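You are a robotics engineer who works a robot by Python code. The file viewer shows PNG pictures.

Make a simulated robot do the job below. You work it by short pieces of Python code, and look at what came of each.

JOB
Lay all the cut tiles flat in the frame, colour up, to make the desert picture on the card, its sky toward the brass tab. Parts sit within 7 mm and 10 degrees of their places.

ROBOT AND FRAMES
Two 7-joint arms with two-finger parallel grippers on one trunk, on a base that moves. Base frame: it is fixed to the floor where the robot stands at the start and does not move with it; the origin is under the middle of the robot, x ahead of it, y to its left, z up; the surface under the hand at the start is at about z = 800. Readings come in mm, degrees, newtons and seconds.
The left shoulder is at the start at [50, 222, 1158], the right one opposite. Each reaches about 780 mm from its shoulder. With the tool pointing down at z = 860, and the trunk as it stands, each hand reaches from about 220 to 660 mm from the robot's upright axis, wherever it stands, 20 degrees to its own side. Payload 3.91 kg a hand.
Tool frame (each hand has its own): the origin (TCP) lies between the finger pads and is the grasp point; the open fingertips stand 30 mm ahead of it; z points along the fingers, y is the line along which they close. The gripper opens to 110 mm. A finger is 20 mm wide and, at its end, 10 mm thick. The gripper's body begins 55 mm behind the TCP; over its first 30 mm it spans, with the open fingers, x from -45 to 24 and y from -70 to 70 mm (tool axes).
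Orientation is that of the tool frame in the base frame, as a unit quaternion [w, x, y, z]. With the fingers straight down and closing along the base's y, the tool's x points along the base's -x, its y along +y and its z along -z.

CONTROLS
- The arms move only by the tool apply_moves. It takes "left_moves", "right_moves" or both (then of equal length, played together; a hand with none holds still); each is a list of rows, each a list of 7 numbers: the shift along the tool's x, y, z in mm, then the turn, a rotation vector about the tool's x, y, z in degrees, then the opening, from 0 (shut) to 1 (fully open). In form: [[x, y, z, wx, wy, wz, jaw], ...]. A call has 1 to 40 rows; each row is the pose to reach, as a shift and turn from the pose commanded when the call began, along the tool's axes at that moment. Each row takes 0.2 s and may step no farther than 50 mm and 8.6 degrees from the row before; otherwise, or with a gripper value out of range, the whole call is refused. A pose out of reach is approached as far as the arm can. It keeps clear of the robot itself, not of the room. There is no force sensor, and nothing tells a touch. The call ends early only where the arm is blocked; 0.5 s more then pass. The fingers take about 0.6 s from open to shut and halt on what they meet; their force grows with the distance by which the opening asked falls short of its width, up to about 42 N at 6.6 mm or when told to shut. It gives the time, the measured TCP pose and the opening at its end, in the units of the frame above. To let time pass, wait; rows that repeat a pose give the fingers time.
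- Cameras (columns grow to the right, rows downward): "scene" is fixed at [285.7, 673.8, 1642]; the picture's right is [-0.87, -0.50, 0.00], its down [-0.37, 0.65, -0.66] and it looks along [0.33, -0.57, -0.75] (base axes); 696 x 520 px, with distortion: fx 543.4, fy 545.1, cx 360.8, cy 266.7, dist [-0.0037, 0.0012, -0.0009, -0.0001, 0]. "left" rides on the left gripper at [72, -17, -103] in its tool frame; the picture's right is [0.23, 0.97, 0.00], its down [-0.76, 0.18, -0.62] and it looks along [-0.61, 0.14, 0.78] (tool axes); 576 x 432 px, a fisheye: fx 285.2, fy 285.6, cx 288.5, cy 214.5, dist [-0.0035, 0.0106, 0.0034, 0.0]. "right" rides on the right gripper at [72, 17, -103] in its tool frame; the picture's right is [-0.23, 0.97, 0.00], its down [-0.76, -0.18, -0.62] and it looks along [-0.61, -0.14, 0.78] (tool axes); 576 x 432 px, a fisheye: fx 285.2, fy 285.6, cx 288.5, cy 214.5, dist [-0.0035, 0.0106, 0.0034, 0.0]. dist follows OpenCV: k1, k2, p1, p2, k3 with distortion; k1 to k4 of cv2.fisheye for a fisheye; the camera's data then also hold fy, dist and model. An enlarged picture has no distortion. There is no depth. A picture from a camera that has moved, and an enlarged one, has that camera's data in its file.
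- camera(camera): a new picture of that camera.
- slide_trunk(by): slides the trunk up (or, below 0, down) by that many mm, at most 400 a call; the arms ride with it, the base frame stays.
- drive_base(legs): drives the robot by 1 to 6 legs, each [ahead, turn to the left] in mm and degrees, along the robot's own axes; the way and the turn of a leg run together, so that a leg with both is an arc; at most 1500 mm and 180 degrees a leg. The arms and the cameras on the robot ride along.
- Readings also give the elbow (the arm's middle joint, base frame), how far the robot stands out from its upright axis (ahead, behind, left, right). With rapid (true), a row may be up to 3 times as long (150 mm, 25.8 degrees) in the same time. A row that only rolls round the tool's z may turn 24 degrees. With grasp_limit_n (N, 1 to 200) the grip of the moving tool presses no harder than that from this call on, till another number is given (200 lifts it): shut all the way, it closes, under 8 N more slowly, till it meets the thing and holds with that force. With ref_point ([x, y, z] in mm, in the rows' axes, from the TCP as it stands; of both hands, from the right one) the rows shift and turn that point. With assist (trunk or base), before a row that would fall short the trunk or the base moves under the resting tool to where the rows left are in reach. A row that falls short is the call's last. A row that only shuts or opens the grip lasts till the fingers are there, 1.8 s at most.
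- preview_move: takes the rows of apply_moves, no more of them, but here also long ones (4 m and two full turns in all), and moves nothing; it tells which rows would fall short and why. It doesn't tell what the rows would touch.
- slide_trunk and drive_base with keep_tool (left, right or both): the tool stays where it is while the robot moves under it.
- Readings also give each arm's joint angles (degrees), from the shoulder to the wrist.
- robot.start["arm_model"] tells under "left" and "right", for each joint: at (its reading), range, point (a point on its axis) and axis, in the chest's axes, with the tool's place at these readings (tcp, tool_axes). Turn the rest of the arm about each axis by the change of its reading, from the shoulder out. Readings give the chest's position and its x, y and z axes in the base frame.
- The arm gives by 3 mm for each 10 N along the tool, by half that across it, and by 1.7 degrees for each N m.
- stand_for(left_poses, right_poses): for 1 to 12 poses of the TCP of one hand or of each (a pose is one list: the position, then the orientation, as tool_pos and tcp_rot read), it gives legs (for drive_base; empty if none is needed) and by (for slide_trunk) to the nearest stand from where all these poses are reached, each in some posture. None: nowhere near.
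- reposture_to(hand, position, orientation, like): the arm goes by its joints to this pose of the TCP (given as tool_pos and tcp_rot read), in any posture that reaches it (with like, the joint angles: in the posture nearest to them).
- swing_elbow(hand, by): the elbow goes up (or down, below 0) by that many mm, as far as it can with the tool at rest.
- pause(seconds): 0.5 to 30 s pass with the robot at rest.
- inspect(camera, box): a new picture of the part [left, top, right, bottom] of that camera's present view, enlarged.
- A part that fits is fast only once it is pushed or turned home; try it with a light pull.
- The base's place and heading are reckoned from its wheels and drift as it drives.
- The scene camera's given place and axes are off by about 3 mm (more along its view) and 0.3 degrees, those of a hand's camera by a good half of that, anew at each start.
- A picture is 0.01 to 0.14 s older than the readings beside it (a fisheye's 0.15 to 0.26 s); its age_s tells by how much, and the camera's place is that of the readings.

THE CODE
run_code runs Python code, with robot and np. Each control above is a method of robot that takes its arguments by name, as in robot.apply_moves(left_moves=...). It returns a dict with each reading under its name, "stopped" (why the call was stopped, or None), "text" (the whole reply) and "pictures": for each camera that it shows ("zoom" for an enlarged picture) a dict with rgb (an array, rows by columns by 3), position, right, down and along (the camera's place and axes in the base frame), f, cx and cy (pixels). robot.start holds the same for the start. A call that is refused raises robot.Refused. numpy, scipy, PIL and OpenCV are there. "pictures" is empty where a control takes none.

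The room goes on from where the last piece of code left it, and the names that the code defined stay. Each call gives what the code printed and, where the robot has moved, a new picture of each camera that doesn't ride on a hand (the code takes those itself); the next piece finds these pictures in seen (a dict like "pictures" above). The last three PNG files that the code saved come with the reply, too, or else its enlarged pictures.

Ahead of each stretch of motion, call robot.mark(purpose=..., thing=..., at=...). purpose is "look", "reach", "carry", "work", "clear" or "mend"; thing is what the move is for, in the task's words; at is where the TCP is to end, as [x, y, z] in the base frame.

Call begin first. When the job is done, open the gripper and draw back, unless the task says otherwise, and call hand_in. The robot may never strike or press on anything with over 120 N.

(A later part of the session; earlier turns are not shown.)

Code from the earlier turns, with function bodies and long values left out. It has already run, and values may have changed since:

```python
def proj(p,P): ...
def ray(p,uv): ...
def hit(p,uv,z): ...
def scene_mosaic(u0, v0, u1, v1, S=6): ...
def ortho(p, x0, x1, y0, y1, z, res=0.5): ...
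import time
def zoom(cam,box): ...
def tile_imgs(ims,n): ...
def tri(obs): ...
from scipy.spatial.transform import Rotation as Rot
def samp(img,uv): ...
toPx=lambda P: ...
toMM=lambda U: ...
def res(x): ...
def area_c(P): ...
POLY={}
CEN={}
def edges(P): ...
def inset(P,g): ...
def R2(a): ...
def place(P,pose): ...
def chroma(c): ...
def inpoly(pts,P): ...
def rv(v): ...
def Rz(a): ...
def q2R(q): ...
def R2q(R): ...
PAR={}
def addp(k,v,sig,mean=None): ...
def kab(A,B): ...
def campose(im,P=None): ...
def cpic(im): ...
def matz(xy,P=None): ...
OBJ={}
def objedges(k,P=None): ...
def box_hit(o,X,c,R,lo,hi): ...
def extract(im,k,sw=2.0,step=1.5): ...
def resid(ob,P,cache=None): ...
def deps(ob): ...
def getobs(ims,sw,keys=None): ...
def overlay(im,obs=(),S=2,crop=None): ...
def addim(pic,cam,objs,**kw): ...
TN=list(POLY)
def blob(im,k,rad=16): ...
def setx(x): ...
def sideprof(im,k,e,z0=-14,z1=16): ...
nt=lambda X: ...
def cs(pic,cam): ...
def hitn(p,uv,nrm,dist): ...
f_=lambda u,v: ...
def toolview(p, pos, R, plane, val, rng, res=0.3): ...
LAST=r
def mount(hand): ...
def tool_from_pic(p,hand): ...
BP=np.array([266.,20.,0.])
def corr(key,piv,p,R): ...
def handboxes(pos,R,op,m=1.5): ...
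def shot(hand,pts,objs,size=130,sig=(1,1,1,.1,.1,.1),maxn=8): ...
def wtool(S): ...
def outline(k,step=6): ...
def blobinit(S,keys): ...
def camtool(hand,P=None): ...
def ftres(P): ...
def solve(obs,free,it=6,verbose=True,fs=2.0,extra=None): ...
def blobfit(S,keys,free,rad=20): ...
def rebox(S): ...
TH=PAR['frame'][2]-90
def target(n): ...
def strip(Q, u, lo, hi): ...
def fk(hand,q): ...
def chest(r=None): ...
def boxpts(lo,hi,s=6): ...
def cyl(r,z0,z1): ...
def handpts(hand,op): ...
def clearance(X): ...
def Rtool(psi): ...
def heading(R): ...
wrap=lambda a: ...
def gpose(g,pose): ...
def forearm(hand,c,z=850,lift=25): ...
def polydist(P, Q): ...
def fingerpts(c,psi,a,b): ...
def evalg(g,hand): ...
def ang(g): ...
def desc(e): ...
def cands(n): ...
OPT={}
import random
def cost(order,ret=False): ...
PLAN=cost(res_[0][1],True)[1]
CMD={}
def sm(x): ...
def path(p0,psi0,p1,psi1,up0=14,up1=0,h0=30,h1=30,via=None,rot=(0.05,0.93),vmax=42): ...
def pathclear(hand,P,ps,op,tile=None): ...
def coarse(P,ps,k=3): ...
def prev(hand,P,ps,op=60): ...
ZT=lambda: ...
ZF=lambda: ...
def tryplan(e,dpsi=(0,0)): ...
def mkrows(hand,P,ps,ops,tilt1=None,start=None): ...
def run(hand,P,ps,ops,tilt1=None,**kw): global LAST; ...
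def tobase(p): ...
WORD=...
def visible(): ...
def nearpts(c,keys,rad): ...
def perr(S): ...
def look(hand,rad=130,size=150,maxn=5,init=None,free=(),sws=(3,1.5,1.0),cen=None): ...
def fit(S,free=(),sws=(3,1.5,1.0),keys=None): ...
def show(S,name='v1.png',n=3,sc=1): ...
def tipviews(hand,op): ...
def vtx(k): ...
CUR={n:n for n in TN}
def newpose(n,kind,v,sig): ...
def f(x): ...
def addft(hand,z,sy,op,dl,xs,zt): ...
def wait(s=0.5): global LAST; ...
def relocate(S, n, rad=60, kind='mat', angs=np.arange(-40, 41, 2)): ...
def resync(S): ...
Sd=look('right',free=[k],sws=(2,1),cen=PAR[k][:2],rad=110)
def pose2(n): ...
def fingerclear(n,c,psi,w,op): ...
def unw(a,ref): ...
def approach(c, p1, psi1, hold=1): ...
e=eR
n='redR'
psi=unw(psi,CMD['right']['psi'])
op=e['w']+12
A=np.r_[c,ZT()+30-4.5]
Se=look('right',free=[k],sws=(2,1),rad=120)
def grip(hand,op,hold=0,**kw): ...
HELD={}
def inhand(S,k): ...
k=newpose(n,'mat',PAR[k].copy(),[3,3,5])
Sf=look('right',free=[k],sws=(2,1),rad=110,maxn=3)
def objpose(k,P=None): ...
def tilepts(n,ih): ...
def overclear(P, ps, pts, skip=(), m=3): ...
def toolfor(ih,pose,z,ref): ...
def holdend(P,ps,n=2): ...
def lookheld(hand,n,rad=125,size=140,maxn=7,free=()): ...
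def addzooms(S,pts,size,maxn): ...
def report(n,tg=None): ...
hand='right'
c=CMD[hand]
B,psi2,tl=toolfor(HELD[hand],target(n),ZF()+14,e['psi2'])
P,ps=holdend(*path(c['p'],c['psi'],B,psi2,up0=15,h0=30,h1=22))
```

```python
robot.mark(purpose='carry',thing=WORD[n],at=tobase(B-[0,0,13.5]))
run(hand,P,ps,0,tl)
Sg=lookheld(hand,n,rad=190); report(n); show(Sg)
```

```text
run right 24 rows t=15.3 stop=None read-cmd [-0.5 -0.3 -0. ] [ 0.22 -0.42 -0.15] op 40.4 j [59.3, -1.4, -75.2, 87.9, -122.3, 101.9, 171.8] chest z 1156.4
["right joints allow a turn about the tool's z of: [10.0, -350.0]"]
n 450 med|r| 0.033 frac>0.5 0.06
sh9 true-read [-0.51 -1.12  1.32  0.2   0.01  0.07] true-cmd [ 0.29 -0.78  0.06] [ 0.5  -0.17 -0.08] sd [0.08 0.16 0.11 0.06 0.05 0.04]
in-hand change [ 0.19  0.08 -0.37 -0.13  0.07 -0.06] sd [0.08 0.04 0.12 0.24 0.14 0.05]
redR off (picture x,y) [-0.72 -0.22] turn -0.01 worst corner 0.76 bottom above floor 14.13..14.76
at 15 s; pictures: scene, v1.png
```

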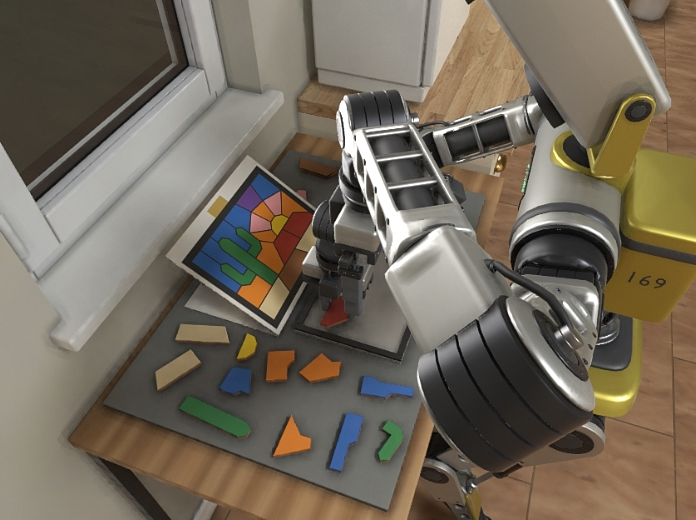

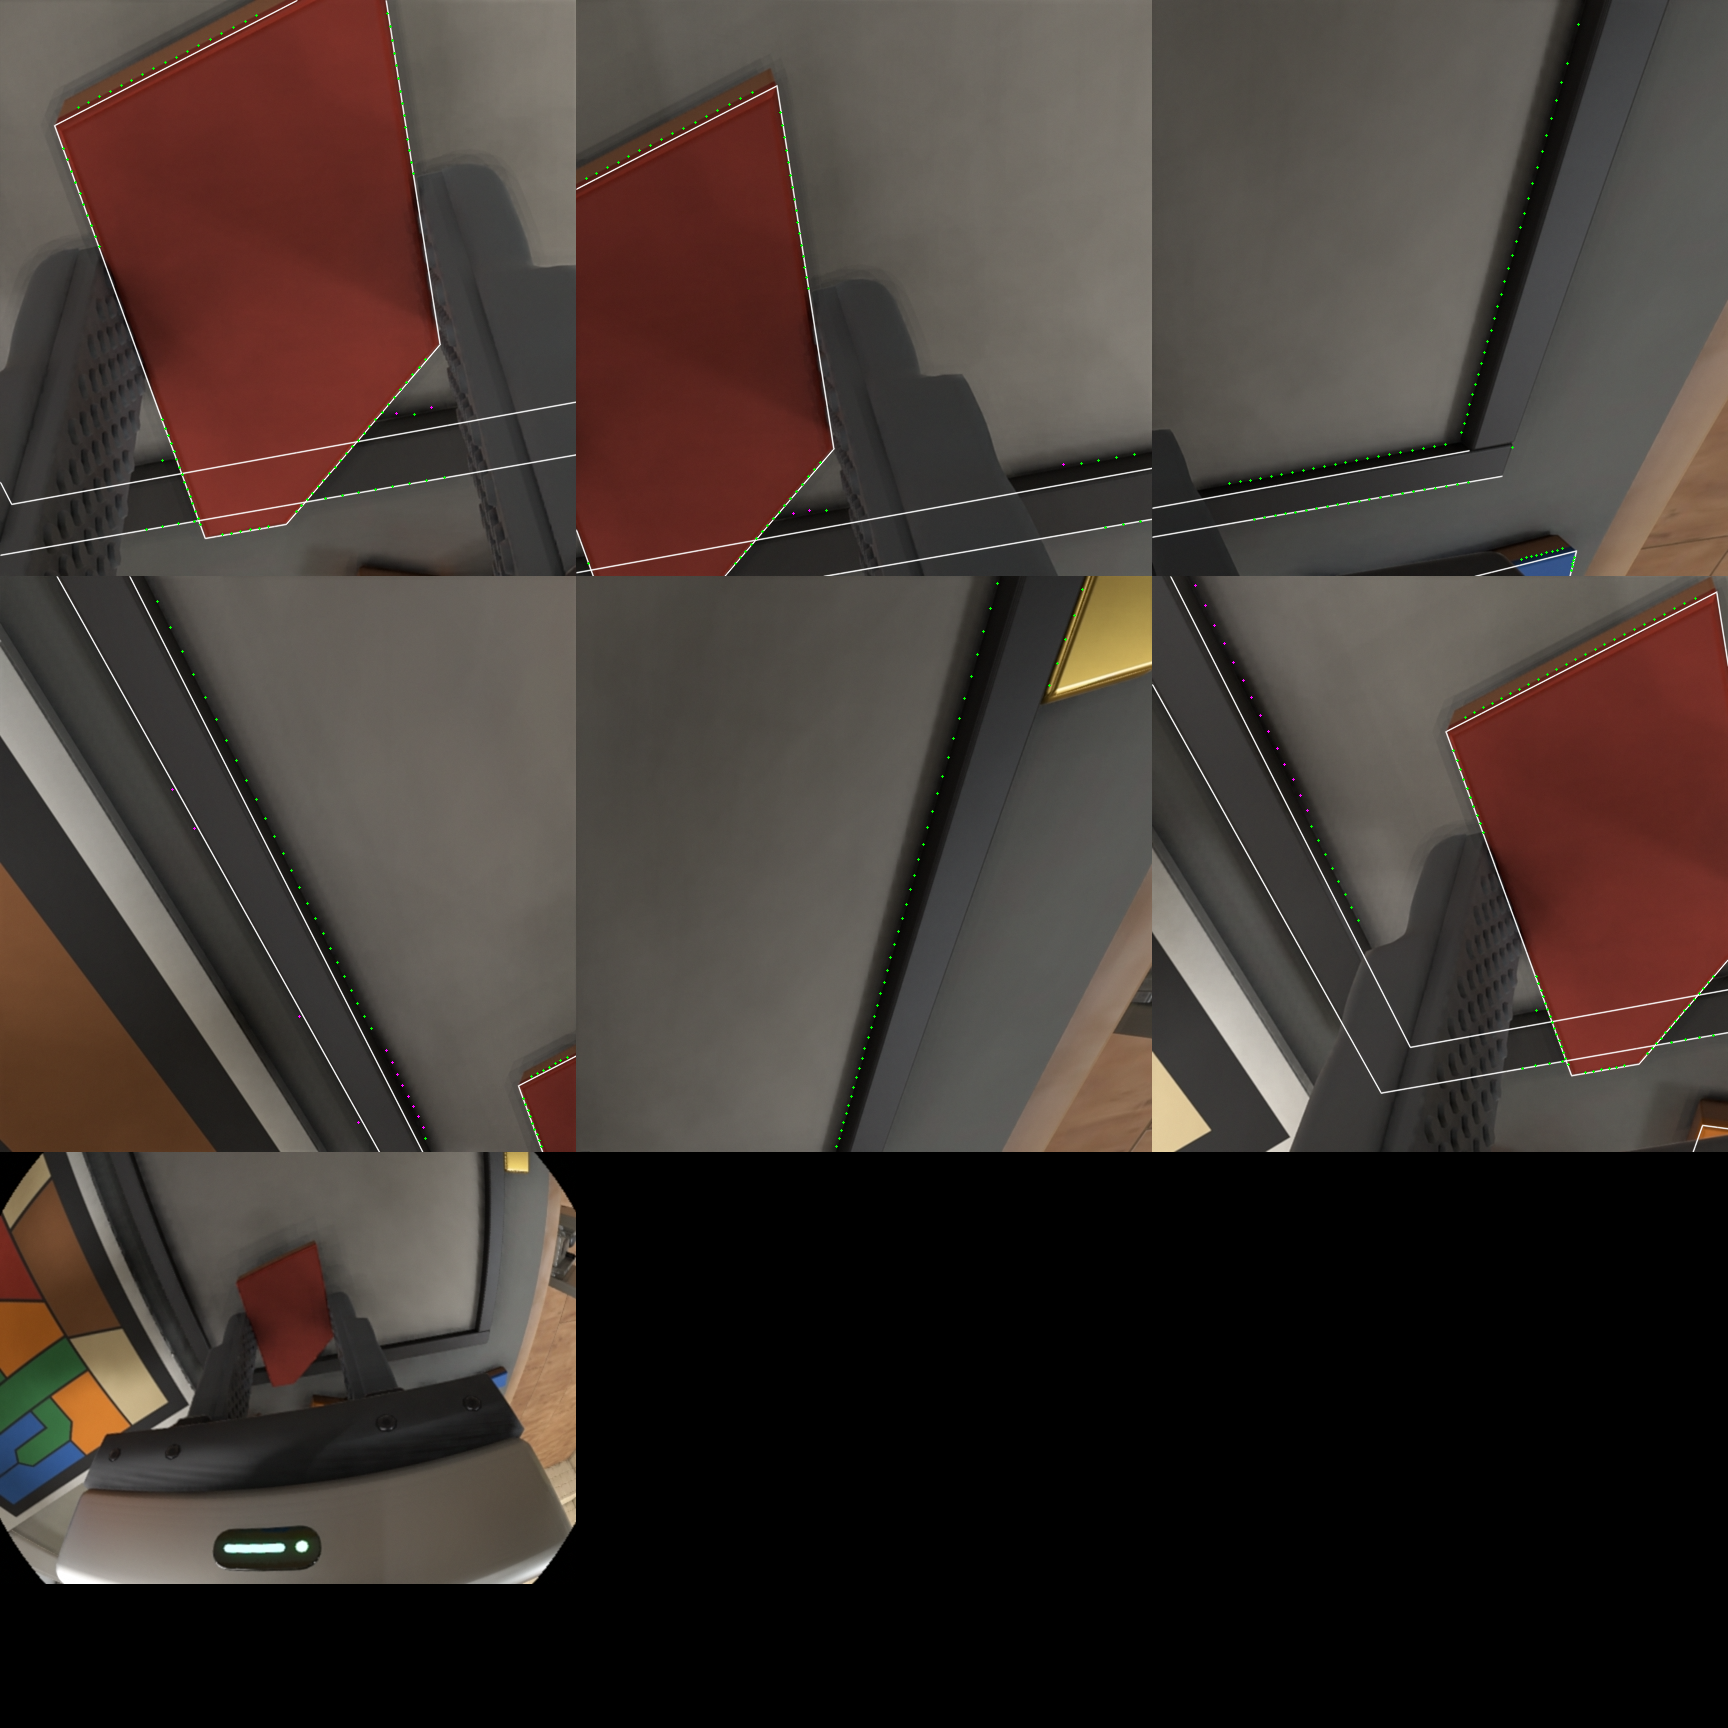

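```python
resync(Sg); c=CMD[hand]
B,psi2,tl=toolfor(HELD[hand],target(n),ZF()+0.5,c['psi']); print(tl)
P,ps=approach(c,B,psi2,hold=2)
run(hand,P,ps,0,tl)
Sh=lookheld(hand,n,rad=190); report(n); show(Sh)
```

```text
[ 0.13979307 -0.08297804  0.        ]
run right 7 rows t=17.0 stop=None read-cmd [ 1.4  2.  -0.8] [-0.48  0.21 -0.02] op 40.4 j [58.5, -1.8, -76.3, 85.9, -123.0, 100.7, 170.9] chest z 1156.4
["right joints allow a turn about the tool's z of: [10.0, -350.0]"]
n 517 med|r| 0.030 frac>0.5 0.04
sh10 true-read [-0.46 -0.51  1.23  0.16  0.06  0.07] true-cmd [ 0.39 -0.23  0.56] [-0.31  0.17 -0.05] sd [0.06 0.11 0.07 0.05 0.04 0.03]
in-hand change [-0.02 -0.03  0.1   0.16 -0.   -0.01] sd [0.08 0.03 0.12 0.23 0.13 0.05]
redR off (picture x,y) [-0.44 -0.25] turn -0.04 worst corner 0.53 bottom above floor 0.75..1.17
at 17 s; pictures: scene, v1.png
```

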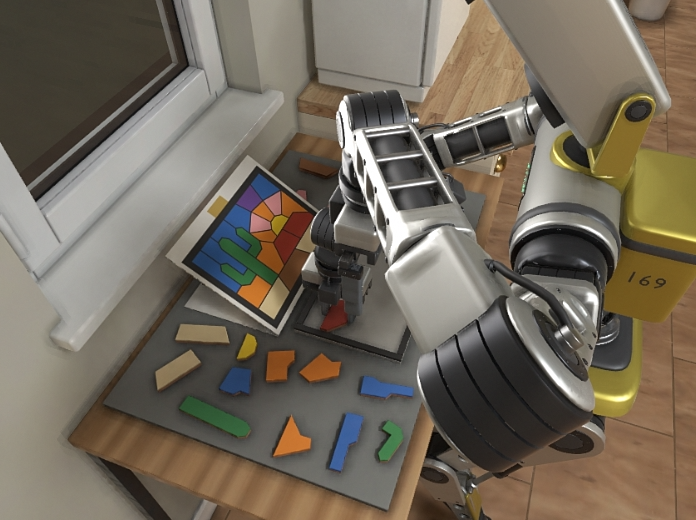

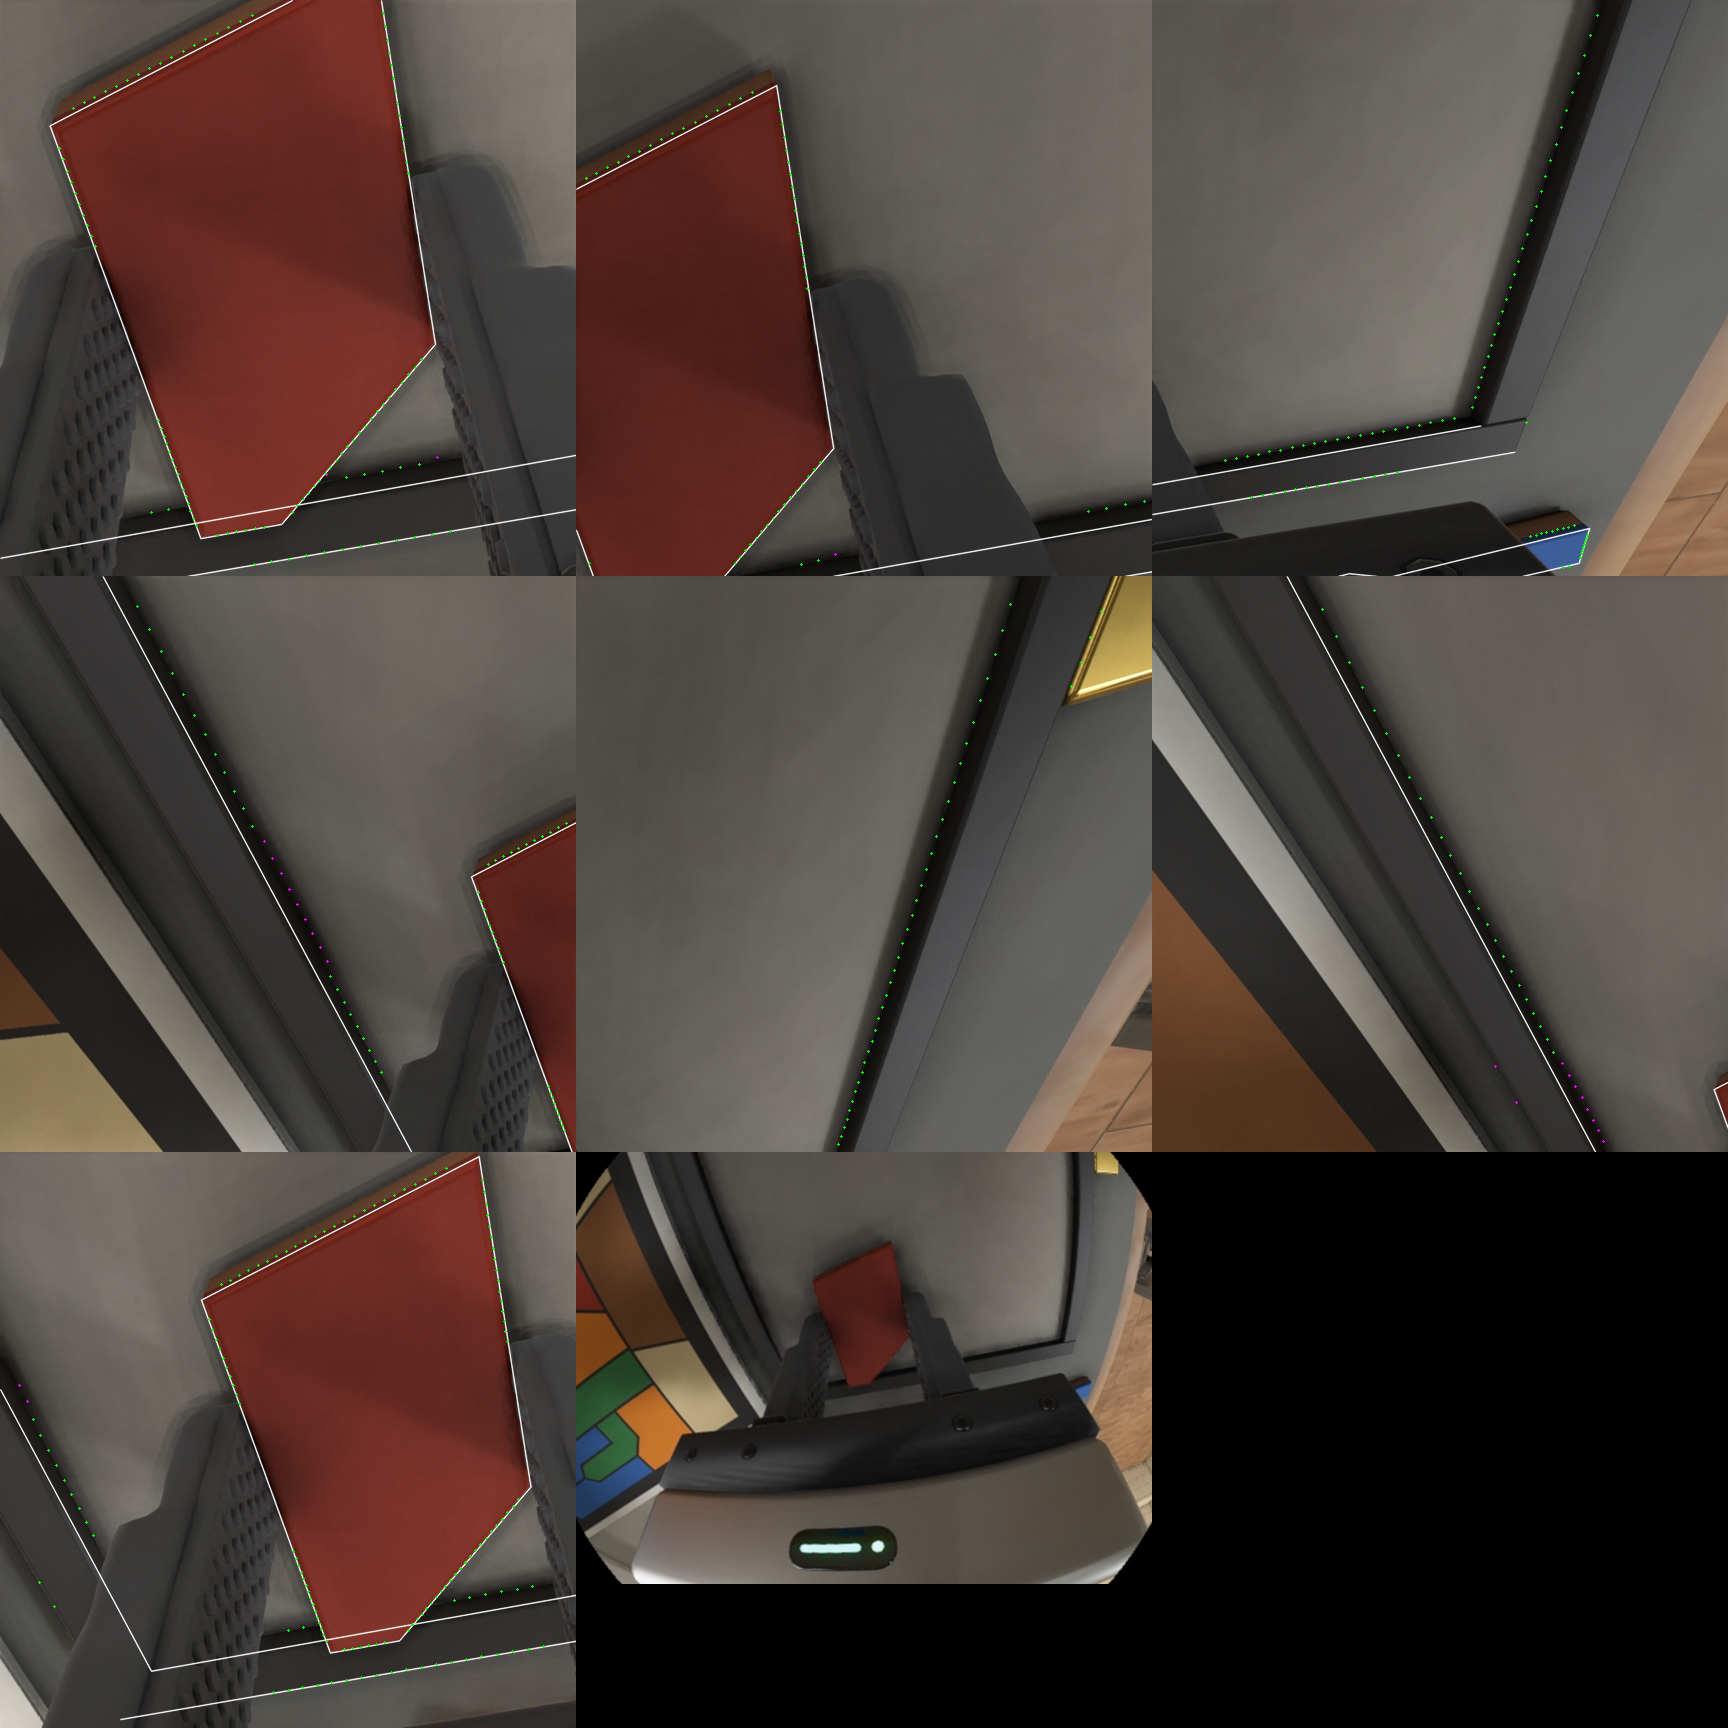

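```python
resync(Sh); c=CMD[hand]
B,psi2,tl=toolfor(HELD[hand],target(n),ZF()+0.2,c['psi'])
robot.mark(purpose='carry',thing=WORD[n],at=tobase(B))
run(hand,np.array([B]*4),np.array([psi2]*4),[0,0,e['w']+6,e['w']+6],tl)
def lookplaced(hand,n,rad=150,maxn=6,size=150):
    c=CMD[hand]; t,Ro=objpose(CUR[n]); k=newpose(n,'floor',np.r_[t[:2],heading(Ro)],[2,2,3])
    keys=[q for q in visible() if q=='frame' or np.linalg.norm(objpose(q)[0][:2]-c['p'][:2])<rad+90]
    S=shot(hand,outline(k,4),keys,size=140,maxn=2,sig=(1.5,1.5,1.5,.15,.15,.15)); S['cmd']=dict(c)
    addzooms(S,nearpts(c['p'],keys,rad),size,maxn-2); fit(S,[k]); report(n); return S
Si=lookplaced(hand,n,rad=190); show(Si)
```

```text
run right 4 rows t=18.1 stop=None read-cmd [ 0.5  1.5 -1.3] [-0.19 -0.16  0.16] op 46.1 j [58.3, -1.5, -76.4, 86.3, -123.2, 100.3, 170.9] chest z 1156.4
["right joints allow a turn about the tool's z of: [10.0, -350.0]"]
n 478 med|r| 0.040 frac>0.5 0.03
sh11 true-read [ 0.06 -0.6  -0.25  0.11  0.13  0.06] true-cmd [ 1.12  0.49 -0.34] [ 0.1  -0.11 -0.01] sd [0.05 0.08 0.06 0.04 0.03 0.03]
redR off (picture x,y) [ 0.36 -1.14] turn -0.01 worst corner 1.20 bottom above floor 0.01..0.01
at 18 s; pictures: scene, v1.png
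```

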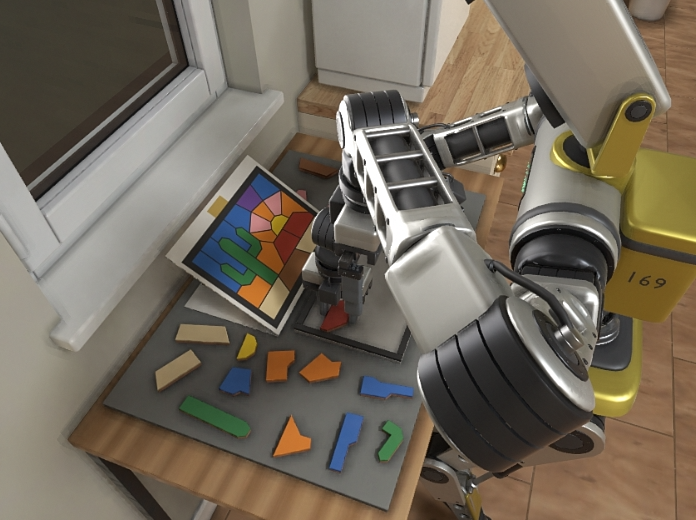

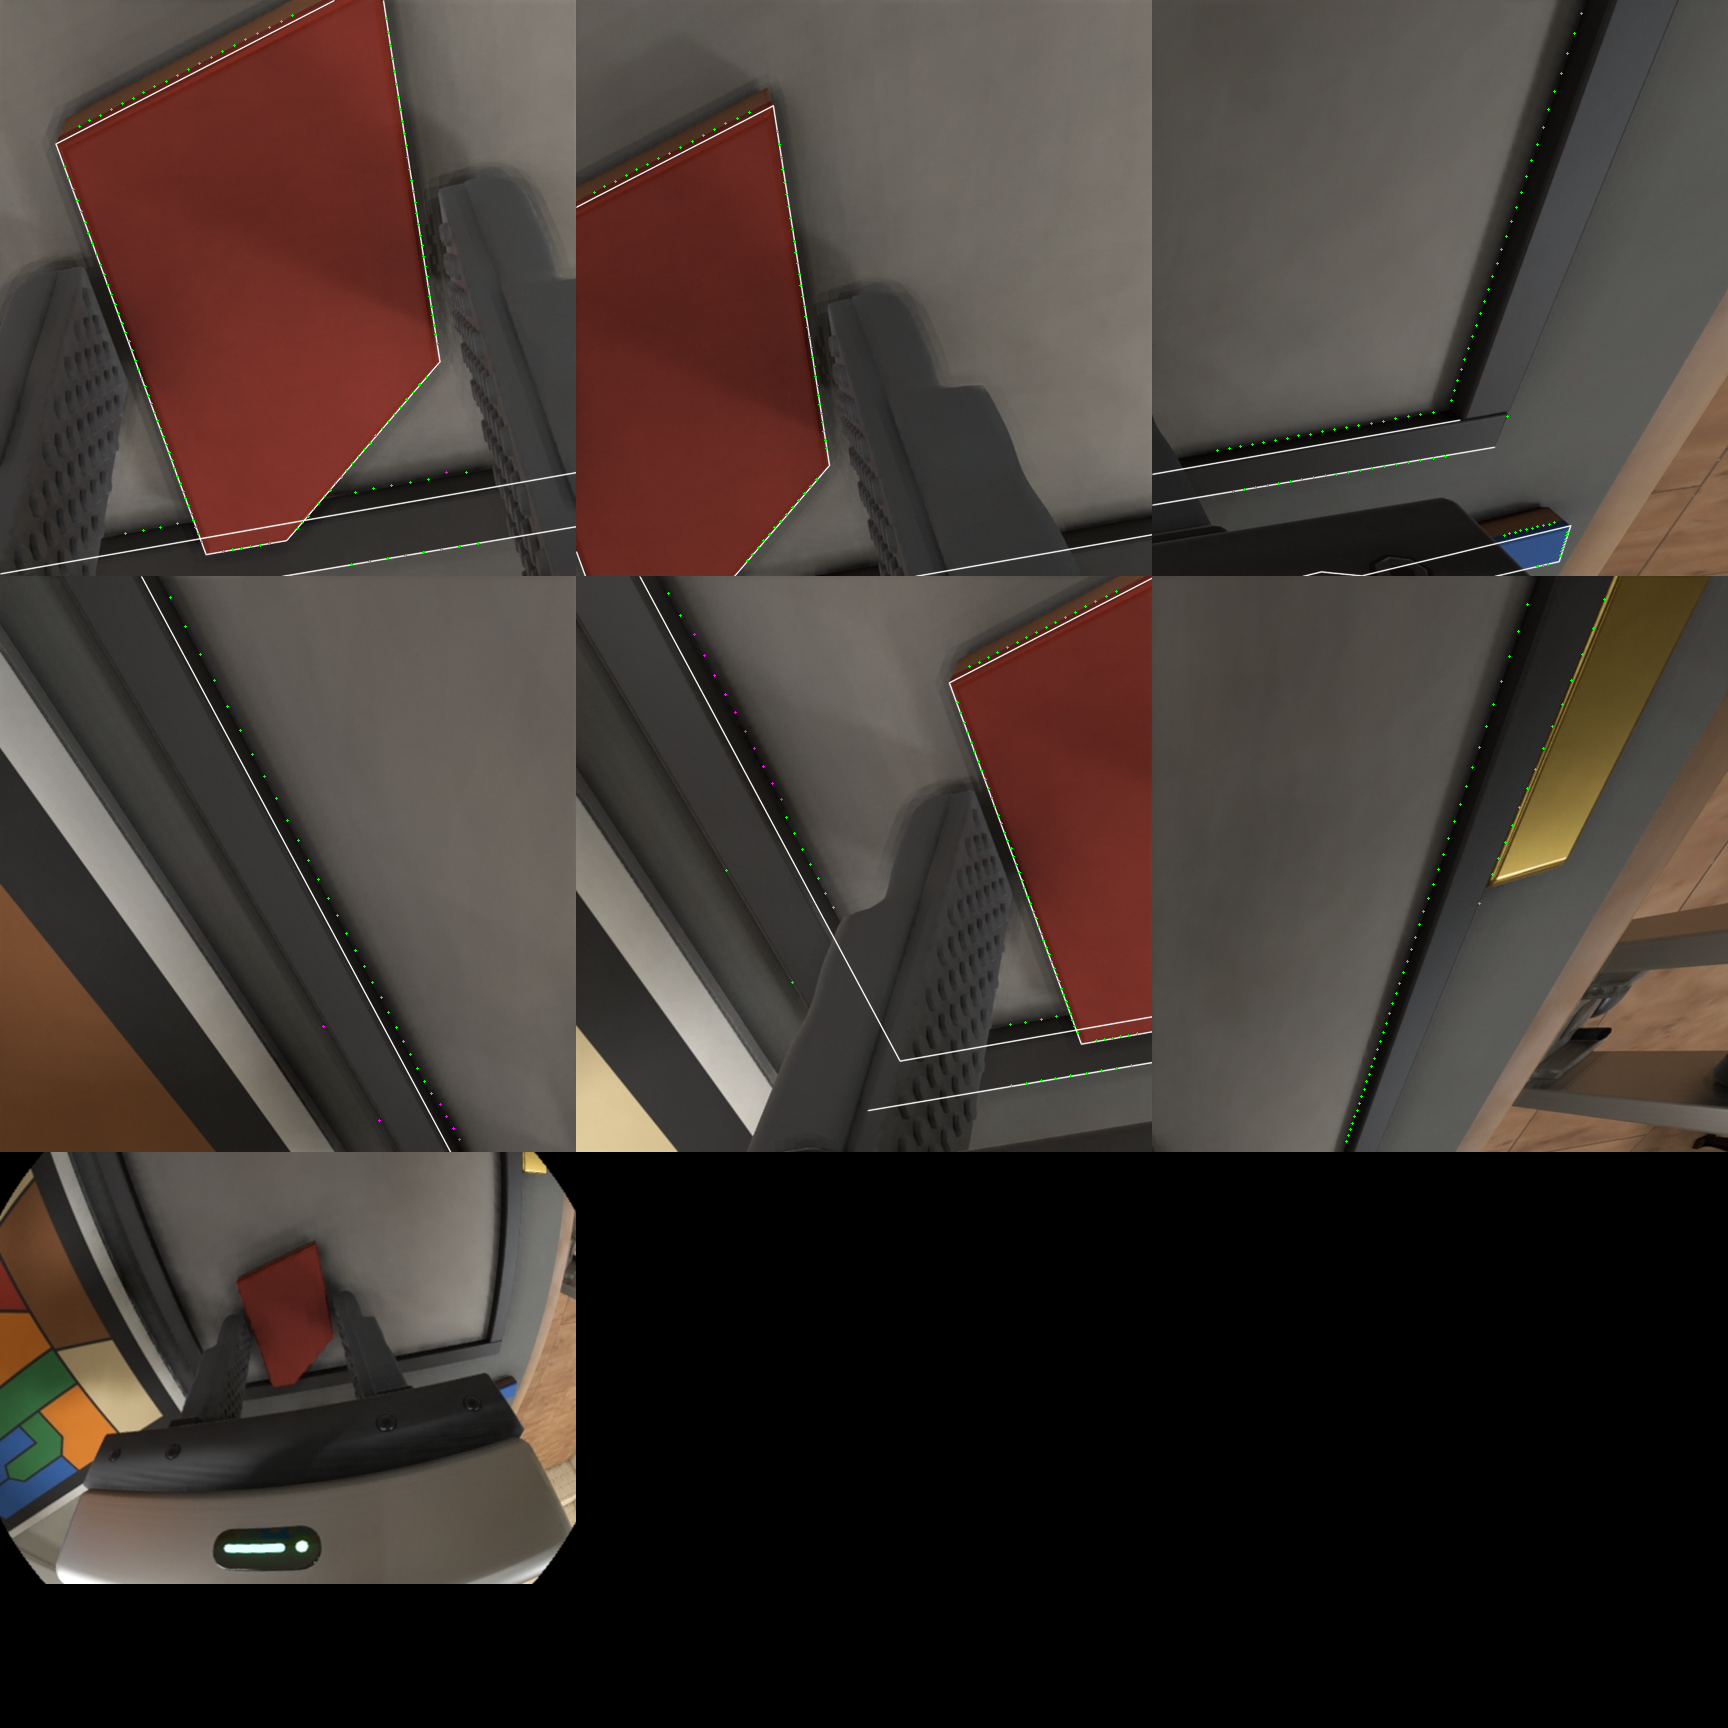

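```python
vis_=visible()
S4=shot('left',np.concatenate([outline(q) for q in vis_ if q=='frame' or PAR[q][1]>0]),vis_,size=110,maxn=7); S4['cmd']=dict(CMD['left']); fit(S4,[CUR['redR']],sws=(2.5,1.5,1.2)); report('redR')
print(LAST['text'])
J={'Sd':([67.5,85.9,-93.6,139.5,-111.3,74.8,-11.5],1157.9,Sd),'Sf':([68.0,73.6,-95.7,132.2,-113.2,74.8,-2.4],1161.2,Sf),'Sg':([59.3,-1.4,-75.2,87.9,-122.3,101.9,171.8],1156.4,Sg),'Sh':([58.5,-1.8,-76.3,85.9,-123.0,100.7,170.9],1156.4,Sh),'Si':([58.3,-1.5,-76.4,86.3,-123.2,100.3,170.9],1156.4,Si)}
cp,cR=chest()
for q,(j,z,Sx) in J.items():
    p,R,_=fk('right',j); p=cp+[0,0,z-cp[2]]+cR@p; R=cR@R; pt,Rt=wtool(Sx); print(q,'true-fk',(pt-p).round(2),np.degrees(Rot.from_matrix(Rt@R.T).as_rotvec()).round(2),'true',pt.round(2),'cmd',Sx['cmd']['p'].round(2),'read',Sx['pos'].round(2))
show(S4,sc=0.8)
```

```text
n 2916 med|r| 0.090 frac>0.5 0.04
sh12 true-read [ 0.18  0.05 -1.23  0.03 -0.08 -0.01] true-cmd [-0.14 -0.12  0.15] [ 0.03 -0.01 -0.  ] sd [0.1  0.06 0.07 0.01 0.02 0.  ]
redR off (picture x,y) [ 0.64 -1.19] turn -0.01 worst corner 1.36 bottom above floor 0.01..0.01
t: 18.1
left_tool_pos: [494.6, 275.7, 1147.4]
left_tcp_rot: [0.0, -0.085, 0.996, -0.001]
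left_opening: 110.2
left_joint angles: [-12.3, 127.9, 46.4, 129.9, -43.5, 86.0, -121.9]
left_elbow: [292.7, 483.1, 1344.3]
right_tool_pos: [614.0, 168.3, 855.4]
right_tcp_rot: [0.0, 0.765, -0.645, 0.001]
right_opening: 46.1
right_joint angles: [58.3, -1.5, -76.4, 86.3, -123.2, 100.3, 170.9]
right_elbow: [596.9, -115.6, 1007.3]
right joints allow a turn about the tool's z of: [10.0, -350.0]
trunk travel left (down, up): [-400.0, 82.0]
robot x, y, heading: [266.7, 20.7, 9.9]
stands out: [424.0, 293.0, 518.0, 293.0]
chest position: [264.9, 22.8, 1156.4]
chest axes: [[0.9854, 0.1702, 0.0], [-0.1702, 0.9854, 0.0001], [0.0, -0.0001, 1.0]]
Sd true-fk [ 1.83 -0.92  0.66] [ 0.04  0.07 -0.09] true [ 567.59 -225.77  868.51] cmd [ 554.28 -229.55  867.26] read [ 568.98 -228.23  867.71]
Sf true-fk [ 1.99 -1.01  0.19] [-0.06 -0.02 -0.1 ] true [ 597.54 -189.18  847.84] cmd [ 598.21 -189.04  848.72] read [ 598.41 -190.64  847.08]
Sg true-fk [ 1.54 -1.85  0.77] [ 0.16  0.09 -0.05] true [611.67 168.7  870.78] cmd [611.38 169.47 870.72] read [614.2  166.99 869.47]
Sh true-fk [ 0.87 -1.88  1.02] [ 0.17  0.04 -0.11] true [611.75 169.39 857.41] cmd [611.36 169.62 856.84] read [614.23 167.08 856.19]
Si true-fk [ 2.06 -0.8   1.21] [ 0.2   0.02 -0.16] true [612.54 170.09 856.3 ] cmd [611.42 169.61 856.64] read [614.51 167.87 856.56]
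at 18 s; pictures: v1.png
```

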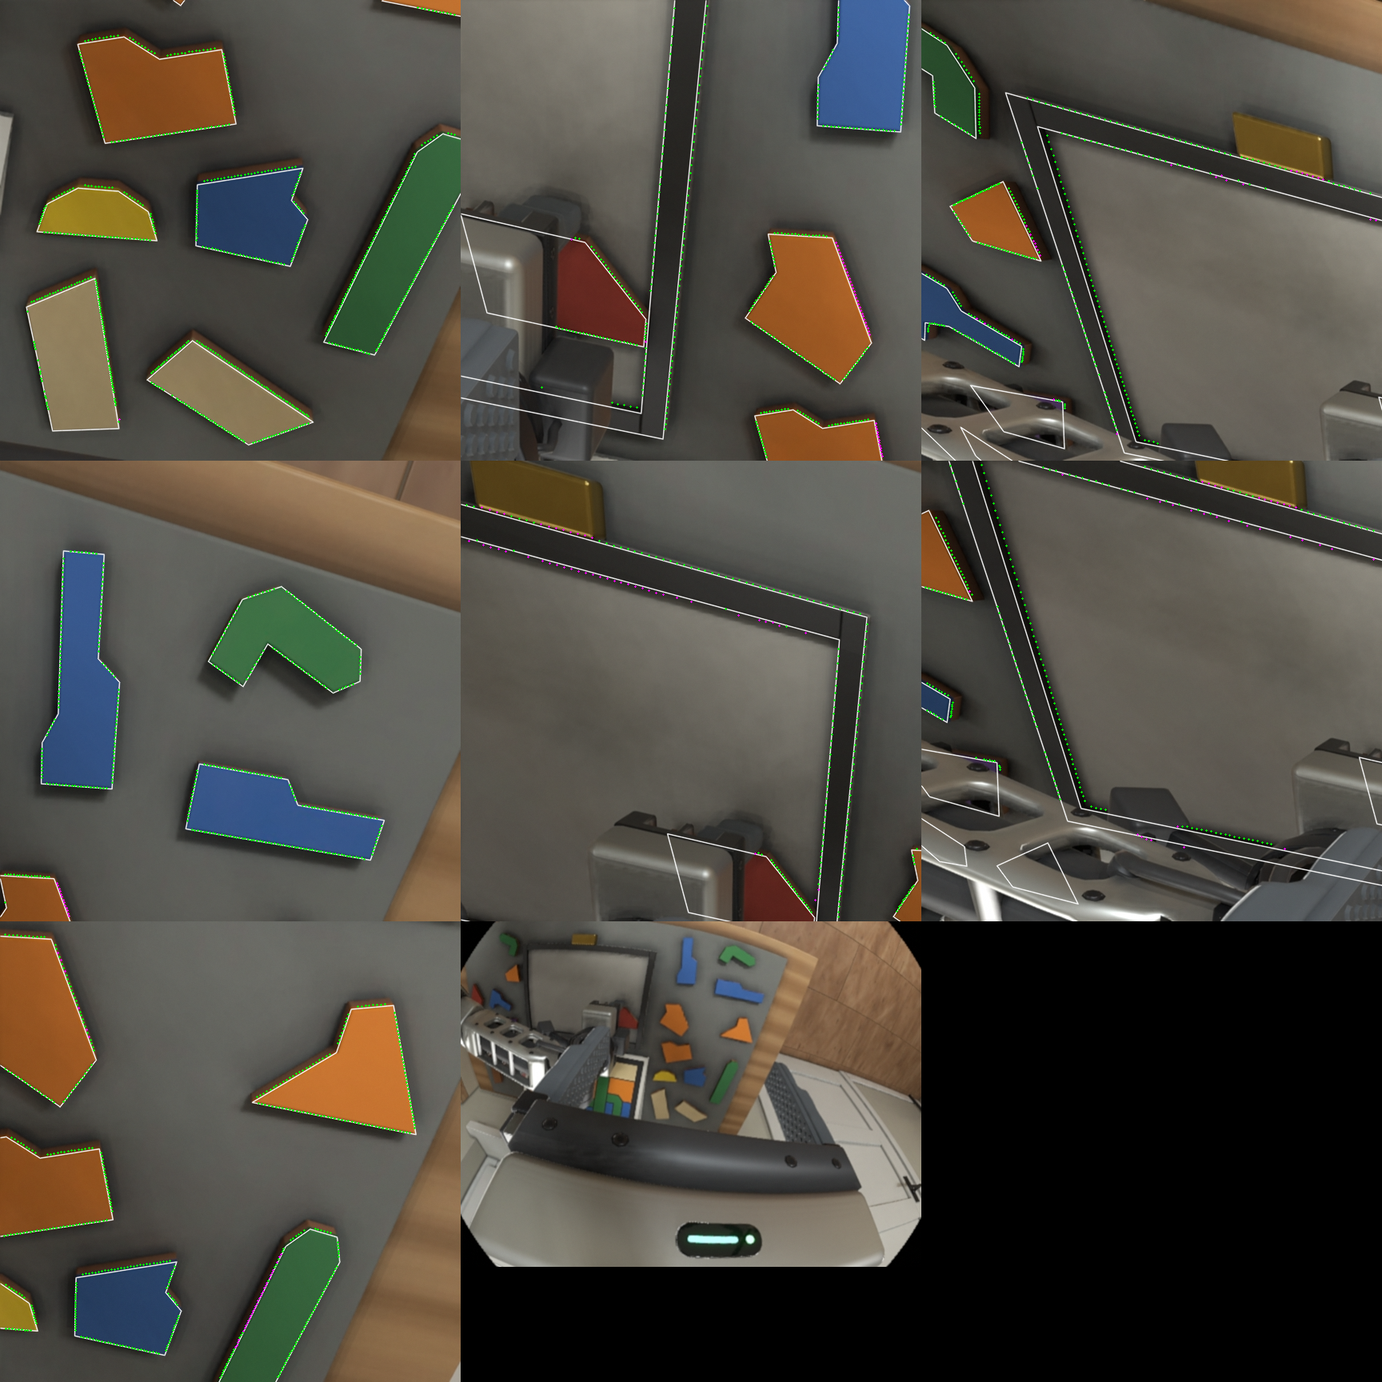

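```python
from scipy.optimize import linprog
G0=0.68
CP={n:POLY[n]+CEN[n] for n in TN}; IP={n:inset(POLY[n],G0)+CEN[n] for n in TN}
CON=[]  # (i,j,normal i->j,point on i,point on j), picture coordinates
for a_,i in enumerate(TN):
    di,ni,Li=edges(CP[i])
    for j in TN[a_+1:]:
        dj,nj,Lj=edges(CP[j]); found=False
        for u in range(len(Li)):
            for v in range(len(Lj)):
                if ni[u]@nj[v]<-0.9995 and abs((CP[j][v]-CP[i][u])@ni[u])<0.4:
                    s=sorted([(CP[j][v]-CP[i][u])@di[u],(CP[j][(v+1)%len(Lj)]-CP[i][u])@di[u]]); lo,hi=max(0,s[0]),min(Li[u],s[1])
                    if hi-lo>1:
                        found=True
                        for x in(lo,hi): q=CP[i][u]+di[u]*x; CON.append((i,j,ni[u],q-ni[u]*G0,q+ni[u]*G0))
        if not found:
            best=(9,)
            for A_,B_,sw_ in((IP[i],IP[j],1),(IP[j],IP[i],-1)):
                d,nn,L=edges(B_)
                for p in A_:
                    s=np.clip(((p-B_)*d).sum(1),0,L); q=B_+s[:,None]*d; D=np.linalg.norm(q-p,axis=1); m_=D.argmin()
                    if D[m_]<best[0]: best=(D[m_],p,q[m_]) if sw_==1 else (D[m_],q[m_],p)
            if best[0]<7: CON.append((i,j,(best[2]-best[1])/best[0],best[1],best[2]))
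    for p in IP[i]:
        for ax,lim in((0,130.47),(1,90.49)):
            if abs(p[ax])>lim-4.5:
                nn=np.zeros(2);nn[ax]=np.sign(p[ax]);q=p.copy();q[ax]=lim*nn[ax]; CON.append((i,None,nn,p,q))
print(len(CON))
def offs(n):
    p=pose2(n);tg=target(n); return np.r_[(p[:2]-tg[:2])@R2(PAR['frame'][2]),wrap(p[2]-tg[2])]
def withoff(n,d): tg=target(n); return np.r_[tg[:2]+R2(PAR['frame'][2])@d[:2],tg[2]+d[2]]
def jac(n,nn,p): r=p-CEN[n]; return np.array([nn[0],nn[1],np.radians(nn[1]*r[0]-nn[0]*r[1])])
CJ=[(i,j,float(nn@(q-p)),jac(i,nn,p),None if j is None else jac(j,nn,q)) for i,j,nn,p,q in CON]
from scipy.sparse import lil_matrix,coo_matrix
def layout(order,placed,drops,gmin=0.45,cap=2.0,dmax=3.5,first=None):
    # variables per tile: final(3) insertion(3) c |final|(3) |slide|(3); last: worst c
    ix={n:13*k for k,n in enumerate(order)}; N=13*len(order)+1; R_=[];C_=[];V_=[];b=[]
    def add(terms,rhs):
        r=len(b)
        for c0,v in terms:
            v=np.atleast_1d(v); R_.extend([r]*len(v));C_.extend(range(c0,c0+len(v)));V_.extend(v)
        b.append(rhs)
    for i,j,g,Ji,Jj in CJ:
        if i in placed and (j is None or j in placed): continue
        if j is None:
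            add([(ix[i],Ji)]+([(ix[i]+6,0.7)] if i in drops else []),g-(0 if i in drops else gmin)); add([(ix[i]+3,Ji),(ix[i]+6,1)],g); continue
        if i in placed: g=g-Ji@placed[i]; add([(ix[j],-Jj)],g-gmin); add([(ix[j]+3,-Jj),(ix[j]+6,1)],g)
        elif j in placed: g=g+Jj@placed[j]; add([(ix[i],Ji)],g-gmin); add([(ix[i]+3,Ji),(ix[i]+6,1)],g)
        else:
            add([(ix[i],Ji),(ix[j],-Jj)],g-gmin)
            if ix[i]>ix[j]: add([(ix[i]+3,Ji),(ix[j],-Jj),(ix[i]+6,1)],g)
            else: add([(ix[i],Ji),(ix[j]+3,-Jj),(ix[j]+6,1)],g)
    cost_=np.zeros(N); bd=[]
    for n in order:
        k=ix[n]
        for a in range(3):
            for s in(1,-1): add([(k+a,s),(k+7+a,-1)],0); add([(k+a,s),(k+3+a,-s),(k+10+a,-1)],0)
        add([(N-1,1),(k+6,-1)],0); cost_[k+6]=-1; cost_[k+7:k+10]=[.02,.02,.15]; cost_[k+10:k+13]=[.03,.03,1.0]
        bd+=[(-dmax,dmax)]*2+[(-2,2)]+[(-7,7)]*2+[(-2,2)]+[(-2,cap)]+[(0,None)]*3+[(0,3.5)]*3
    cost_[-1]=-6; bd.append((-2,cap))
    s=linprog(cost_,A_ub=coo_matrix((V_,(R_,C_)),shape=(len(b),N)).tocsr(),b_ub=b,bounds=bd,method='highs')
    if s.x is None: return None
    return {n:(s.x[k:k+3],s.x[k+3:k+6],s.x[k+6]) for n,k in ix.items()},s.fun
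PLACED={'redR':offs('redR')}; print(PLACED)
def choose(order,psi0,cur,done0):
    done=set(done0); tot=0; psi=dict(psi0); out=[]
    for n in order:
        best=None
        for e in OPT[n]:
            c=2.2*(1-e['s'])+(0.7 if e['nb']&done else 0)+(abs(e['psi']-psi[e['hand']])+abs(e['psi2']-e['psi']))/500+sum(2.0 for k in e['near'] if k not in done)+max(0,abs(e['j'][1])-140)/40
            if best is None or c<best[0]: best=(c,e)
        c,e=best; tot+=c+(0.9 if e['hand']!=cur else 0); cur=e['hand']; psi[cur]=e['psi2']; out.append((e,bool(e['nb']&done))); done.add(n)
    return tot,out
psi0={'left':TH-100,'right':CMD['right']['psi']}
def full(order):
    t,out=choose(order,psi0,'right',PLACED); L=layout(order,PLACED,{e['n'] for e,d in out if d})
    return (1e3,out,None) if L is None else (t+1.5*L[1],out,L[0])
o=[e['n'] for e,d in PLAN if e['n']!='redR']; t0=time.time(); f0=full(o); print(time.time()-t0,f0[0],{n:round(v[2],2) for n,v in f0[2].items()})
def anneal(o,secs,T0=0.8):
    c=full(o)[0]; b=(c,o); t0=time.time(); it=0
    while time.time()-t0<secs:
        T=T0*(1-(time.time()-t0)/secs)**2+0.03; o2=o[:]; i=random.randrange(len(o)); L_=random.choice([1,1,1,2,3,4]); seg=o2[i:i+L_]; del o2[i:i+L_]; j=random.randrange(len(o2)+1); o2[j:j]=seg; it+=1
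        c2=full(o2)[0]
        if c2<c or random.random()<np.exp((c-c2)/T): o,c=o2,c2
        if c<b[0]: b=(c,o)
    print(it,b[0]); return b
best=anneal('brown blue5 purple blue3 tanL tanR orangeR orangeB blue1 armL blue2 trunk orangeC blue4 sun redL pinkR armR orangeT orangeL pinkL'.split(),90)
def showplan(o):
    c,out,L=full(o); print(c)
    for e,dr in out: v=L[e['n']]; print(e['hand'][0],'DROP' if dr else 'set ','c=%.2f'%v[2],v[0].round(1),(v[1]-v[0]).round(1),desc(e))
    return out
PLAN=showplan(best[1])
```

```text
159
{'redR': array([ 0.64493252, -1.18923191, -0.00759951])}
0.07102370262145996 -34.13166564817996 {'orangeT': np.float64(2.0), 'orangeL': np.float64(2.0), 'brown': np.float64(2.0), 'purple': np.float64(1.77), 'orangeC': np.float64(2.0), 'armL': np.float64(2.0), 'blue1': np.float64(1.02), 'orangeR': np.float64(2.0), 'tanR': np.float64(0.67), 'tanL': np.float64(2.0), 'blue4': np.float64(2.0), 'orangeB': np.float64(1.46), 'sun': np.float64(1.69), 'trunk': np.float64(2.0), 'blue2': np.float64(1.02), 'redL': np.float64(1.3), 'pinkL': np.float64(1.44), 'blue3': np.float64(2.0), 'blue5': np.float64(1.9), 'armR': np.float64(2.0), 'pinkR': np.float64(2.0)}
3292 -38.184670183658575
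-38.184670183658575
r set  c=2.00 [-0.6  0.7 -0. ] [ 0.  -1.6  0. ] purple a160 f-1 vtx w57 off-2 psi -17>-20 j -69>-127 D401 cl {} near {} nb ['blue4', 'blue5'] rim
r set  c=2.00 [-0.4 -0.3 -0. ] [0. 0. 0.] orangeL a51 f-1 vtx w26 off8 psi 53>51 j 14>-39 D456 cl {} near {} nb ['orangeC', 'pinkL', 'redL']
r set  c=2.00 [ 0.5  0.7 -0. ] [-1.4 -2.5  0. ] blue5 a72 f1 vtx w52 off-9 psi 100>72 j 68>-30 D449 cl {} near {} nb ['orangeR', 'pinkR'] rim
r set  c=2.00 [ 0.9 -0.7 -0. ] [0.  1.6 0. ] brown a90 f-1 par w35 off0 psi 174>-90 j 166>-163 D560 cl {'sill': 23} near {} nb ['orangeC', 'redL'] rim
l set  c=2.00 [ 0.8 -0.7 -0. ] [0.  1.6 0. ] tanL a90 f-1 par w35 off0 psi -119>-90 j -111>-17 D568 cl {'sill': 10} near {} nb ['orangeB'] rim
l set  c=1.89 [ 0.7  0.1 -0. ] [-1.4  0.8  0. ] orangeR a0 f-1 vtx w49 off-1 psi -88>-0 j -47>84 D344 cl {} near {} nb ['pinkR', 'sun'] rim
l set  c=2.00 [-0.7  0.6 -0. ] [ 1.6 -1.4  0. ] blue1 a90 f-1 par w95 off0 psi 4>-90 j 59>7 D273 cl {} near {} nb ['armL', 'orangeB'] rim
l DROP c=2.00 [-0.  -0.7 -0. ] [0.2 0.1 0. ] sun a90 f1 par w25 off0 psi -82>-90 j -41>-2 D471 cl {} near {} nb ['orangeT', 'pinkL', 'pinkR', 'redL', 'redR']
l DROP c=0.67 [ 0.1 -0.7 -0. ] [0.  0.2 0. ] tanR a0 f1 vtx w98 off-13 psi 106>-180 j 126>-107 D553 cl {'card': 15, 'sill': 19} near {} nb ['brown', 'redL', 'redR'] rim
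l set  c=2.00 [-0.7 -0.6 -0. ] [1.6 0.5 0. ] orangeB a0 f1 par w57 off0 psi -157>-180 j -107>-98 D406 cl {'card': 21} near {} nb ['trunk'] rim
l DROP c=2.00 [-0.7 -1.5 -0. ] [0.6 1.6 0. ] armL a0 f1 par w19 off7 psi -107>-0 j -41>92 D211 cl {} near {} nb ['blue1', 'blue2']
l set  c=2.00 [ 0.6 -0.5 -0. ] [-1.9  0.4  0. ] orangeC a146 f-1 vtx w50 off-3 psi 32>-34 j 100>53 D340 cl {} near {} nb ['armR', 'redL', 'trunk']
l set  c=2.00 [-0.3  0.7 -0. ] [-0.6 -1.5  0. ] blue4 a115 f1 vtx w51 off10 psi -66>-245 j -34>-138 D461 cl {} near {} nb ['blue3', 'pinkL'] rim
l DROP c=2.00 [-1.6 -0.8 -0. ] [1.6 0.  0. ] blue2 a0 f1 par w27 off-2 psi -171>-0 j -83>101 D235 cl {} near {} nb ['armL', 'blue1', 'trunk']
l DROP c=2.00 [-1.6 -1.5 -0. ] [1.6 1.4 0. ] trunk a0 f-1 par w27 off0 psi -5>0 j 18>92 D475 cl {} near {} nb ['armL', 'armR', 'blue2', 'orangeC']
r DROP c=2.00 [ 0.7 -0.  -0. ] [-0.9  0.3  0. ] pinkR a120 f-1 vtx w39 off3 psi -104>-60 j -128>-156 D546 cl {'card': 10} near {} nb ['blue5', 'orangeR', 'orangeT', 'purple']
r DROP c=1.38 [ 0.5 -0.7 -0. ] [0. 0. 0.] redL a90 f1 par w41 off0 psi -25>90 j -65>7 D363 cl {} near {} nb ['brown', 'orangeL', 'sun', 'tanR']
r DROP c=2.00 [-0.7 -0.  -0. ] [0.7 0.2 0. ] pinkL a12 f1 vtx w45 off-8 psi 84>192 j 38>94 D461 cl {'card': 15} near {} nb ['armR', 'blue4', 'orangeL', 'orangeT', 'purple']
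r set  c=2.00 [-1.6  0.7 -0. ] [ 0.6 -1.6  0. ] blue3 a90 f1 par w69 off-4 psi 154>90 j 94>-12 D346 cl {} near {} nb ['armR'] rim
r DROP c=1.98 [-1.   0.1 -0. ] [0. 0. 0.] armR a0 f1 par w19 off8 psi 69>-0 j -25>-97 D219 cl {} near {} nb ['blue3', 'blue4', 'orangeL', 'pinkL']
r DROP c=2.00 [-0. -0. -0.] [0. 0. 0.] orangeT a82 f-1 vtx w39 off-3 psi 9>82 j -71>-16 D287 cl {} near {} nb ['pinkL', 'purple', 'sun']
at 18 s; pictures: none, as the robot has not moved
```

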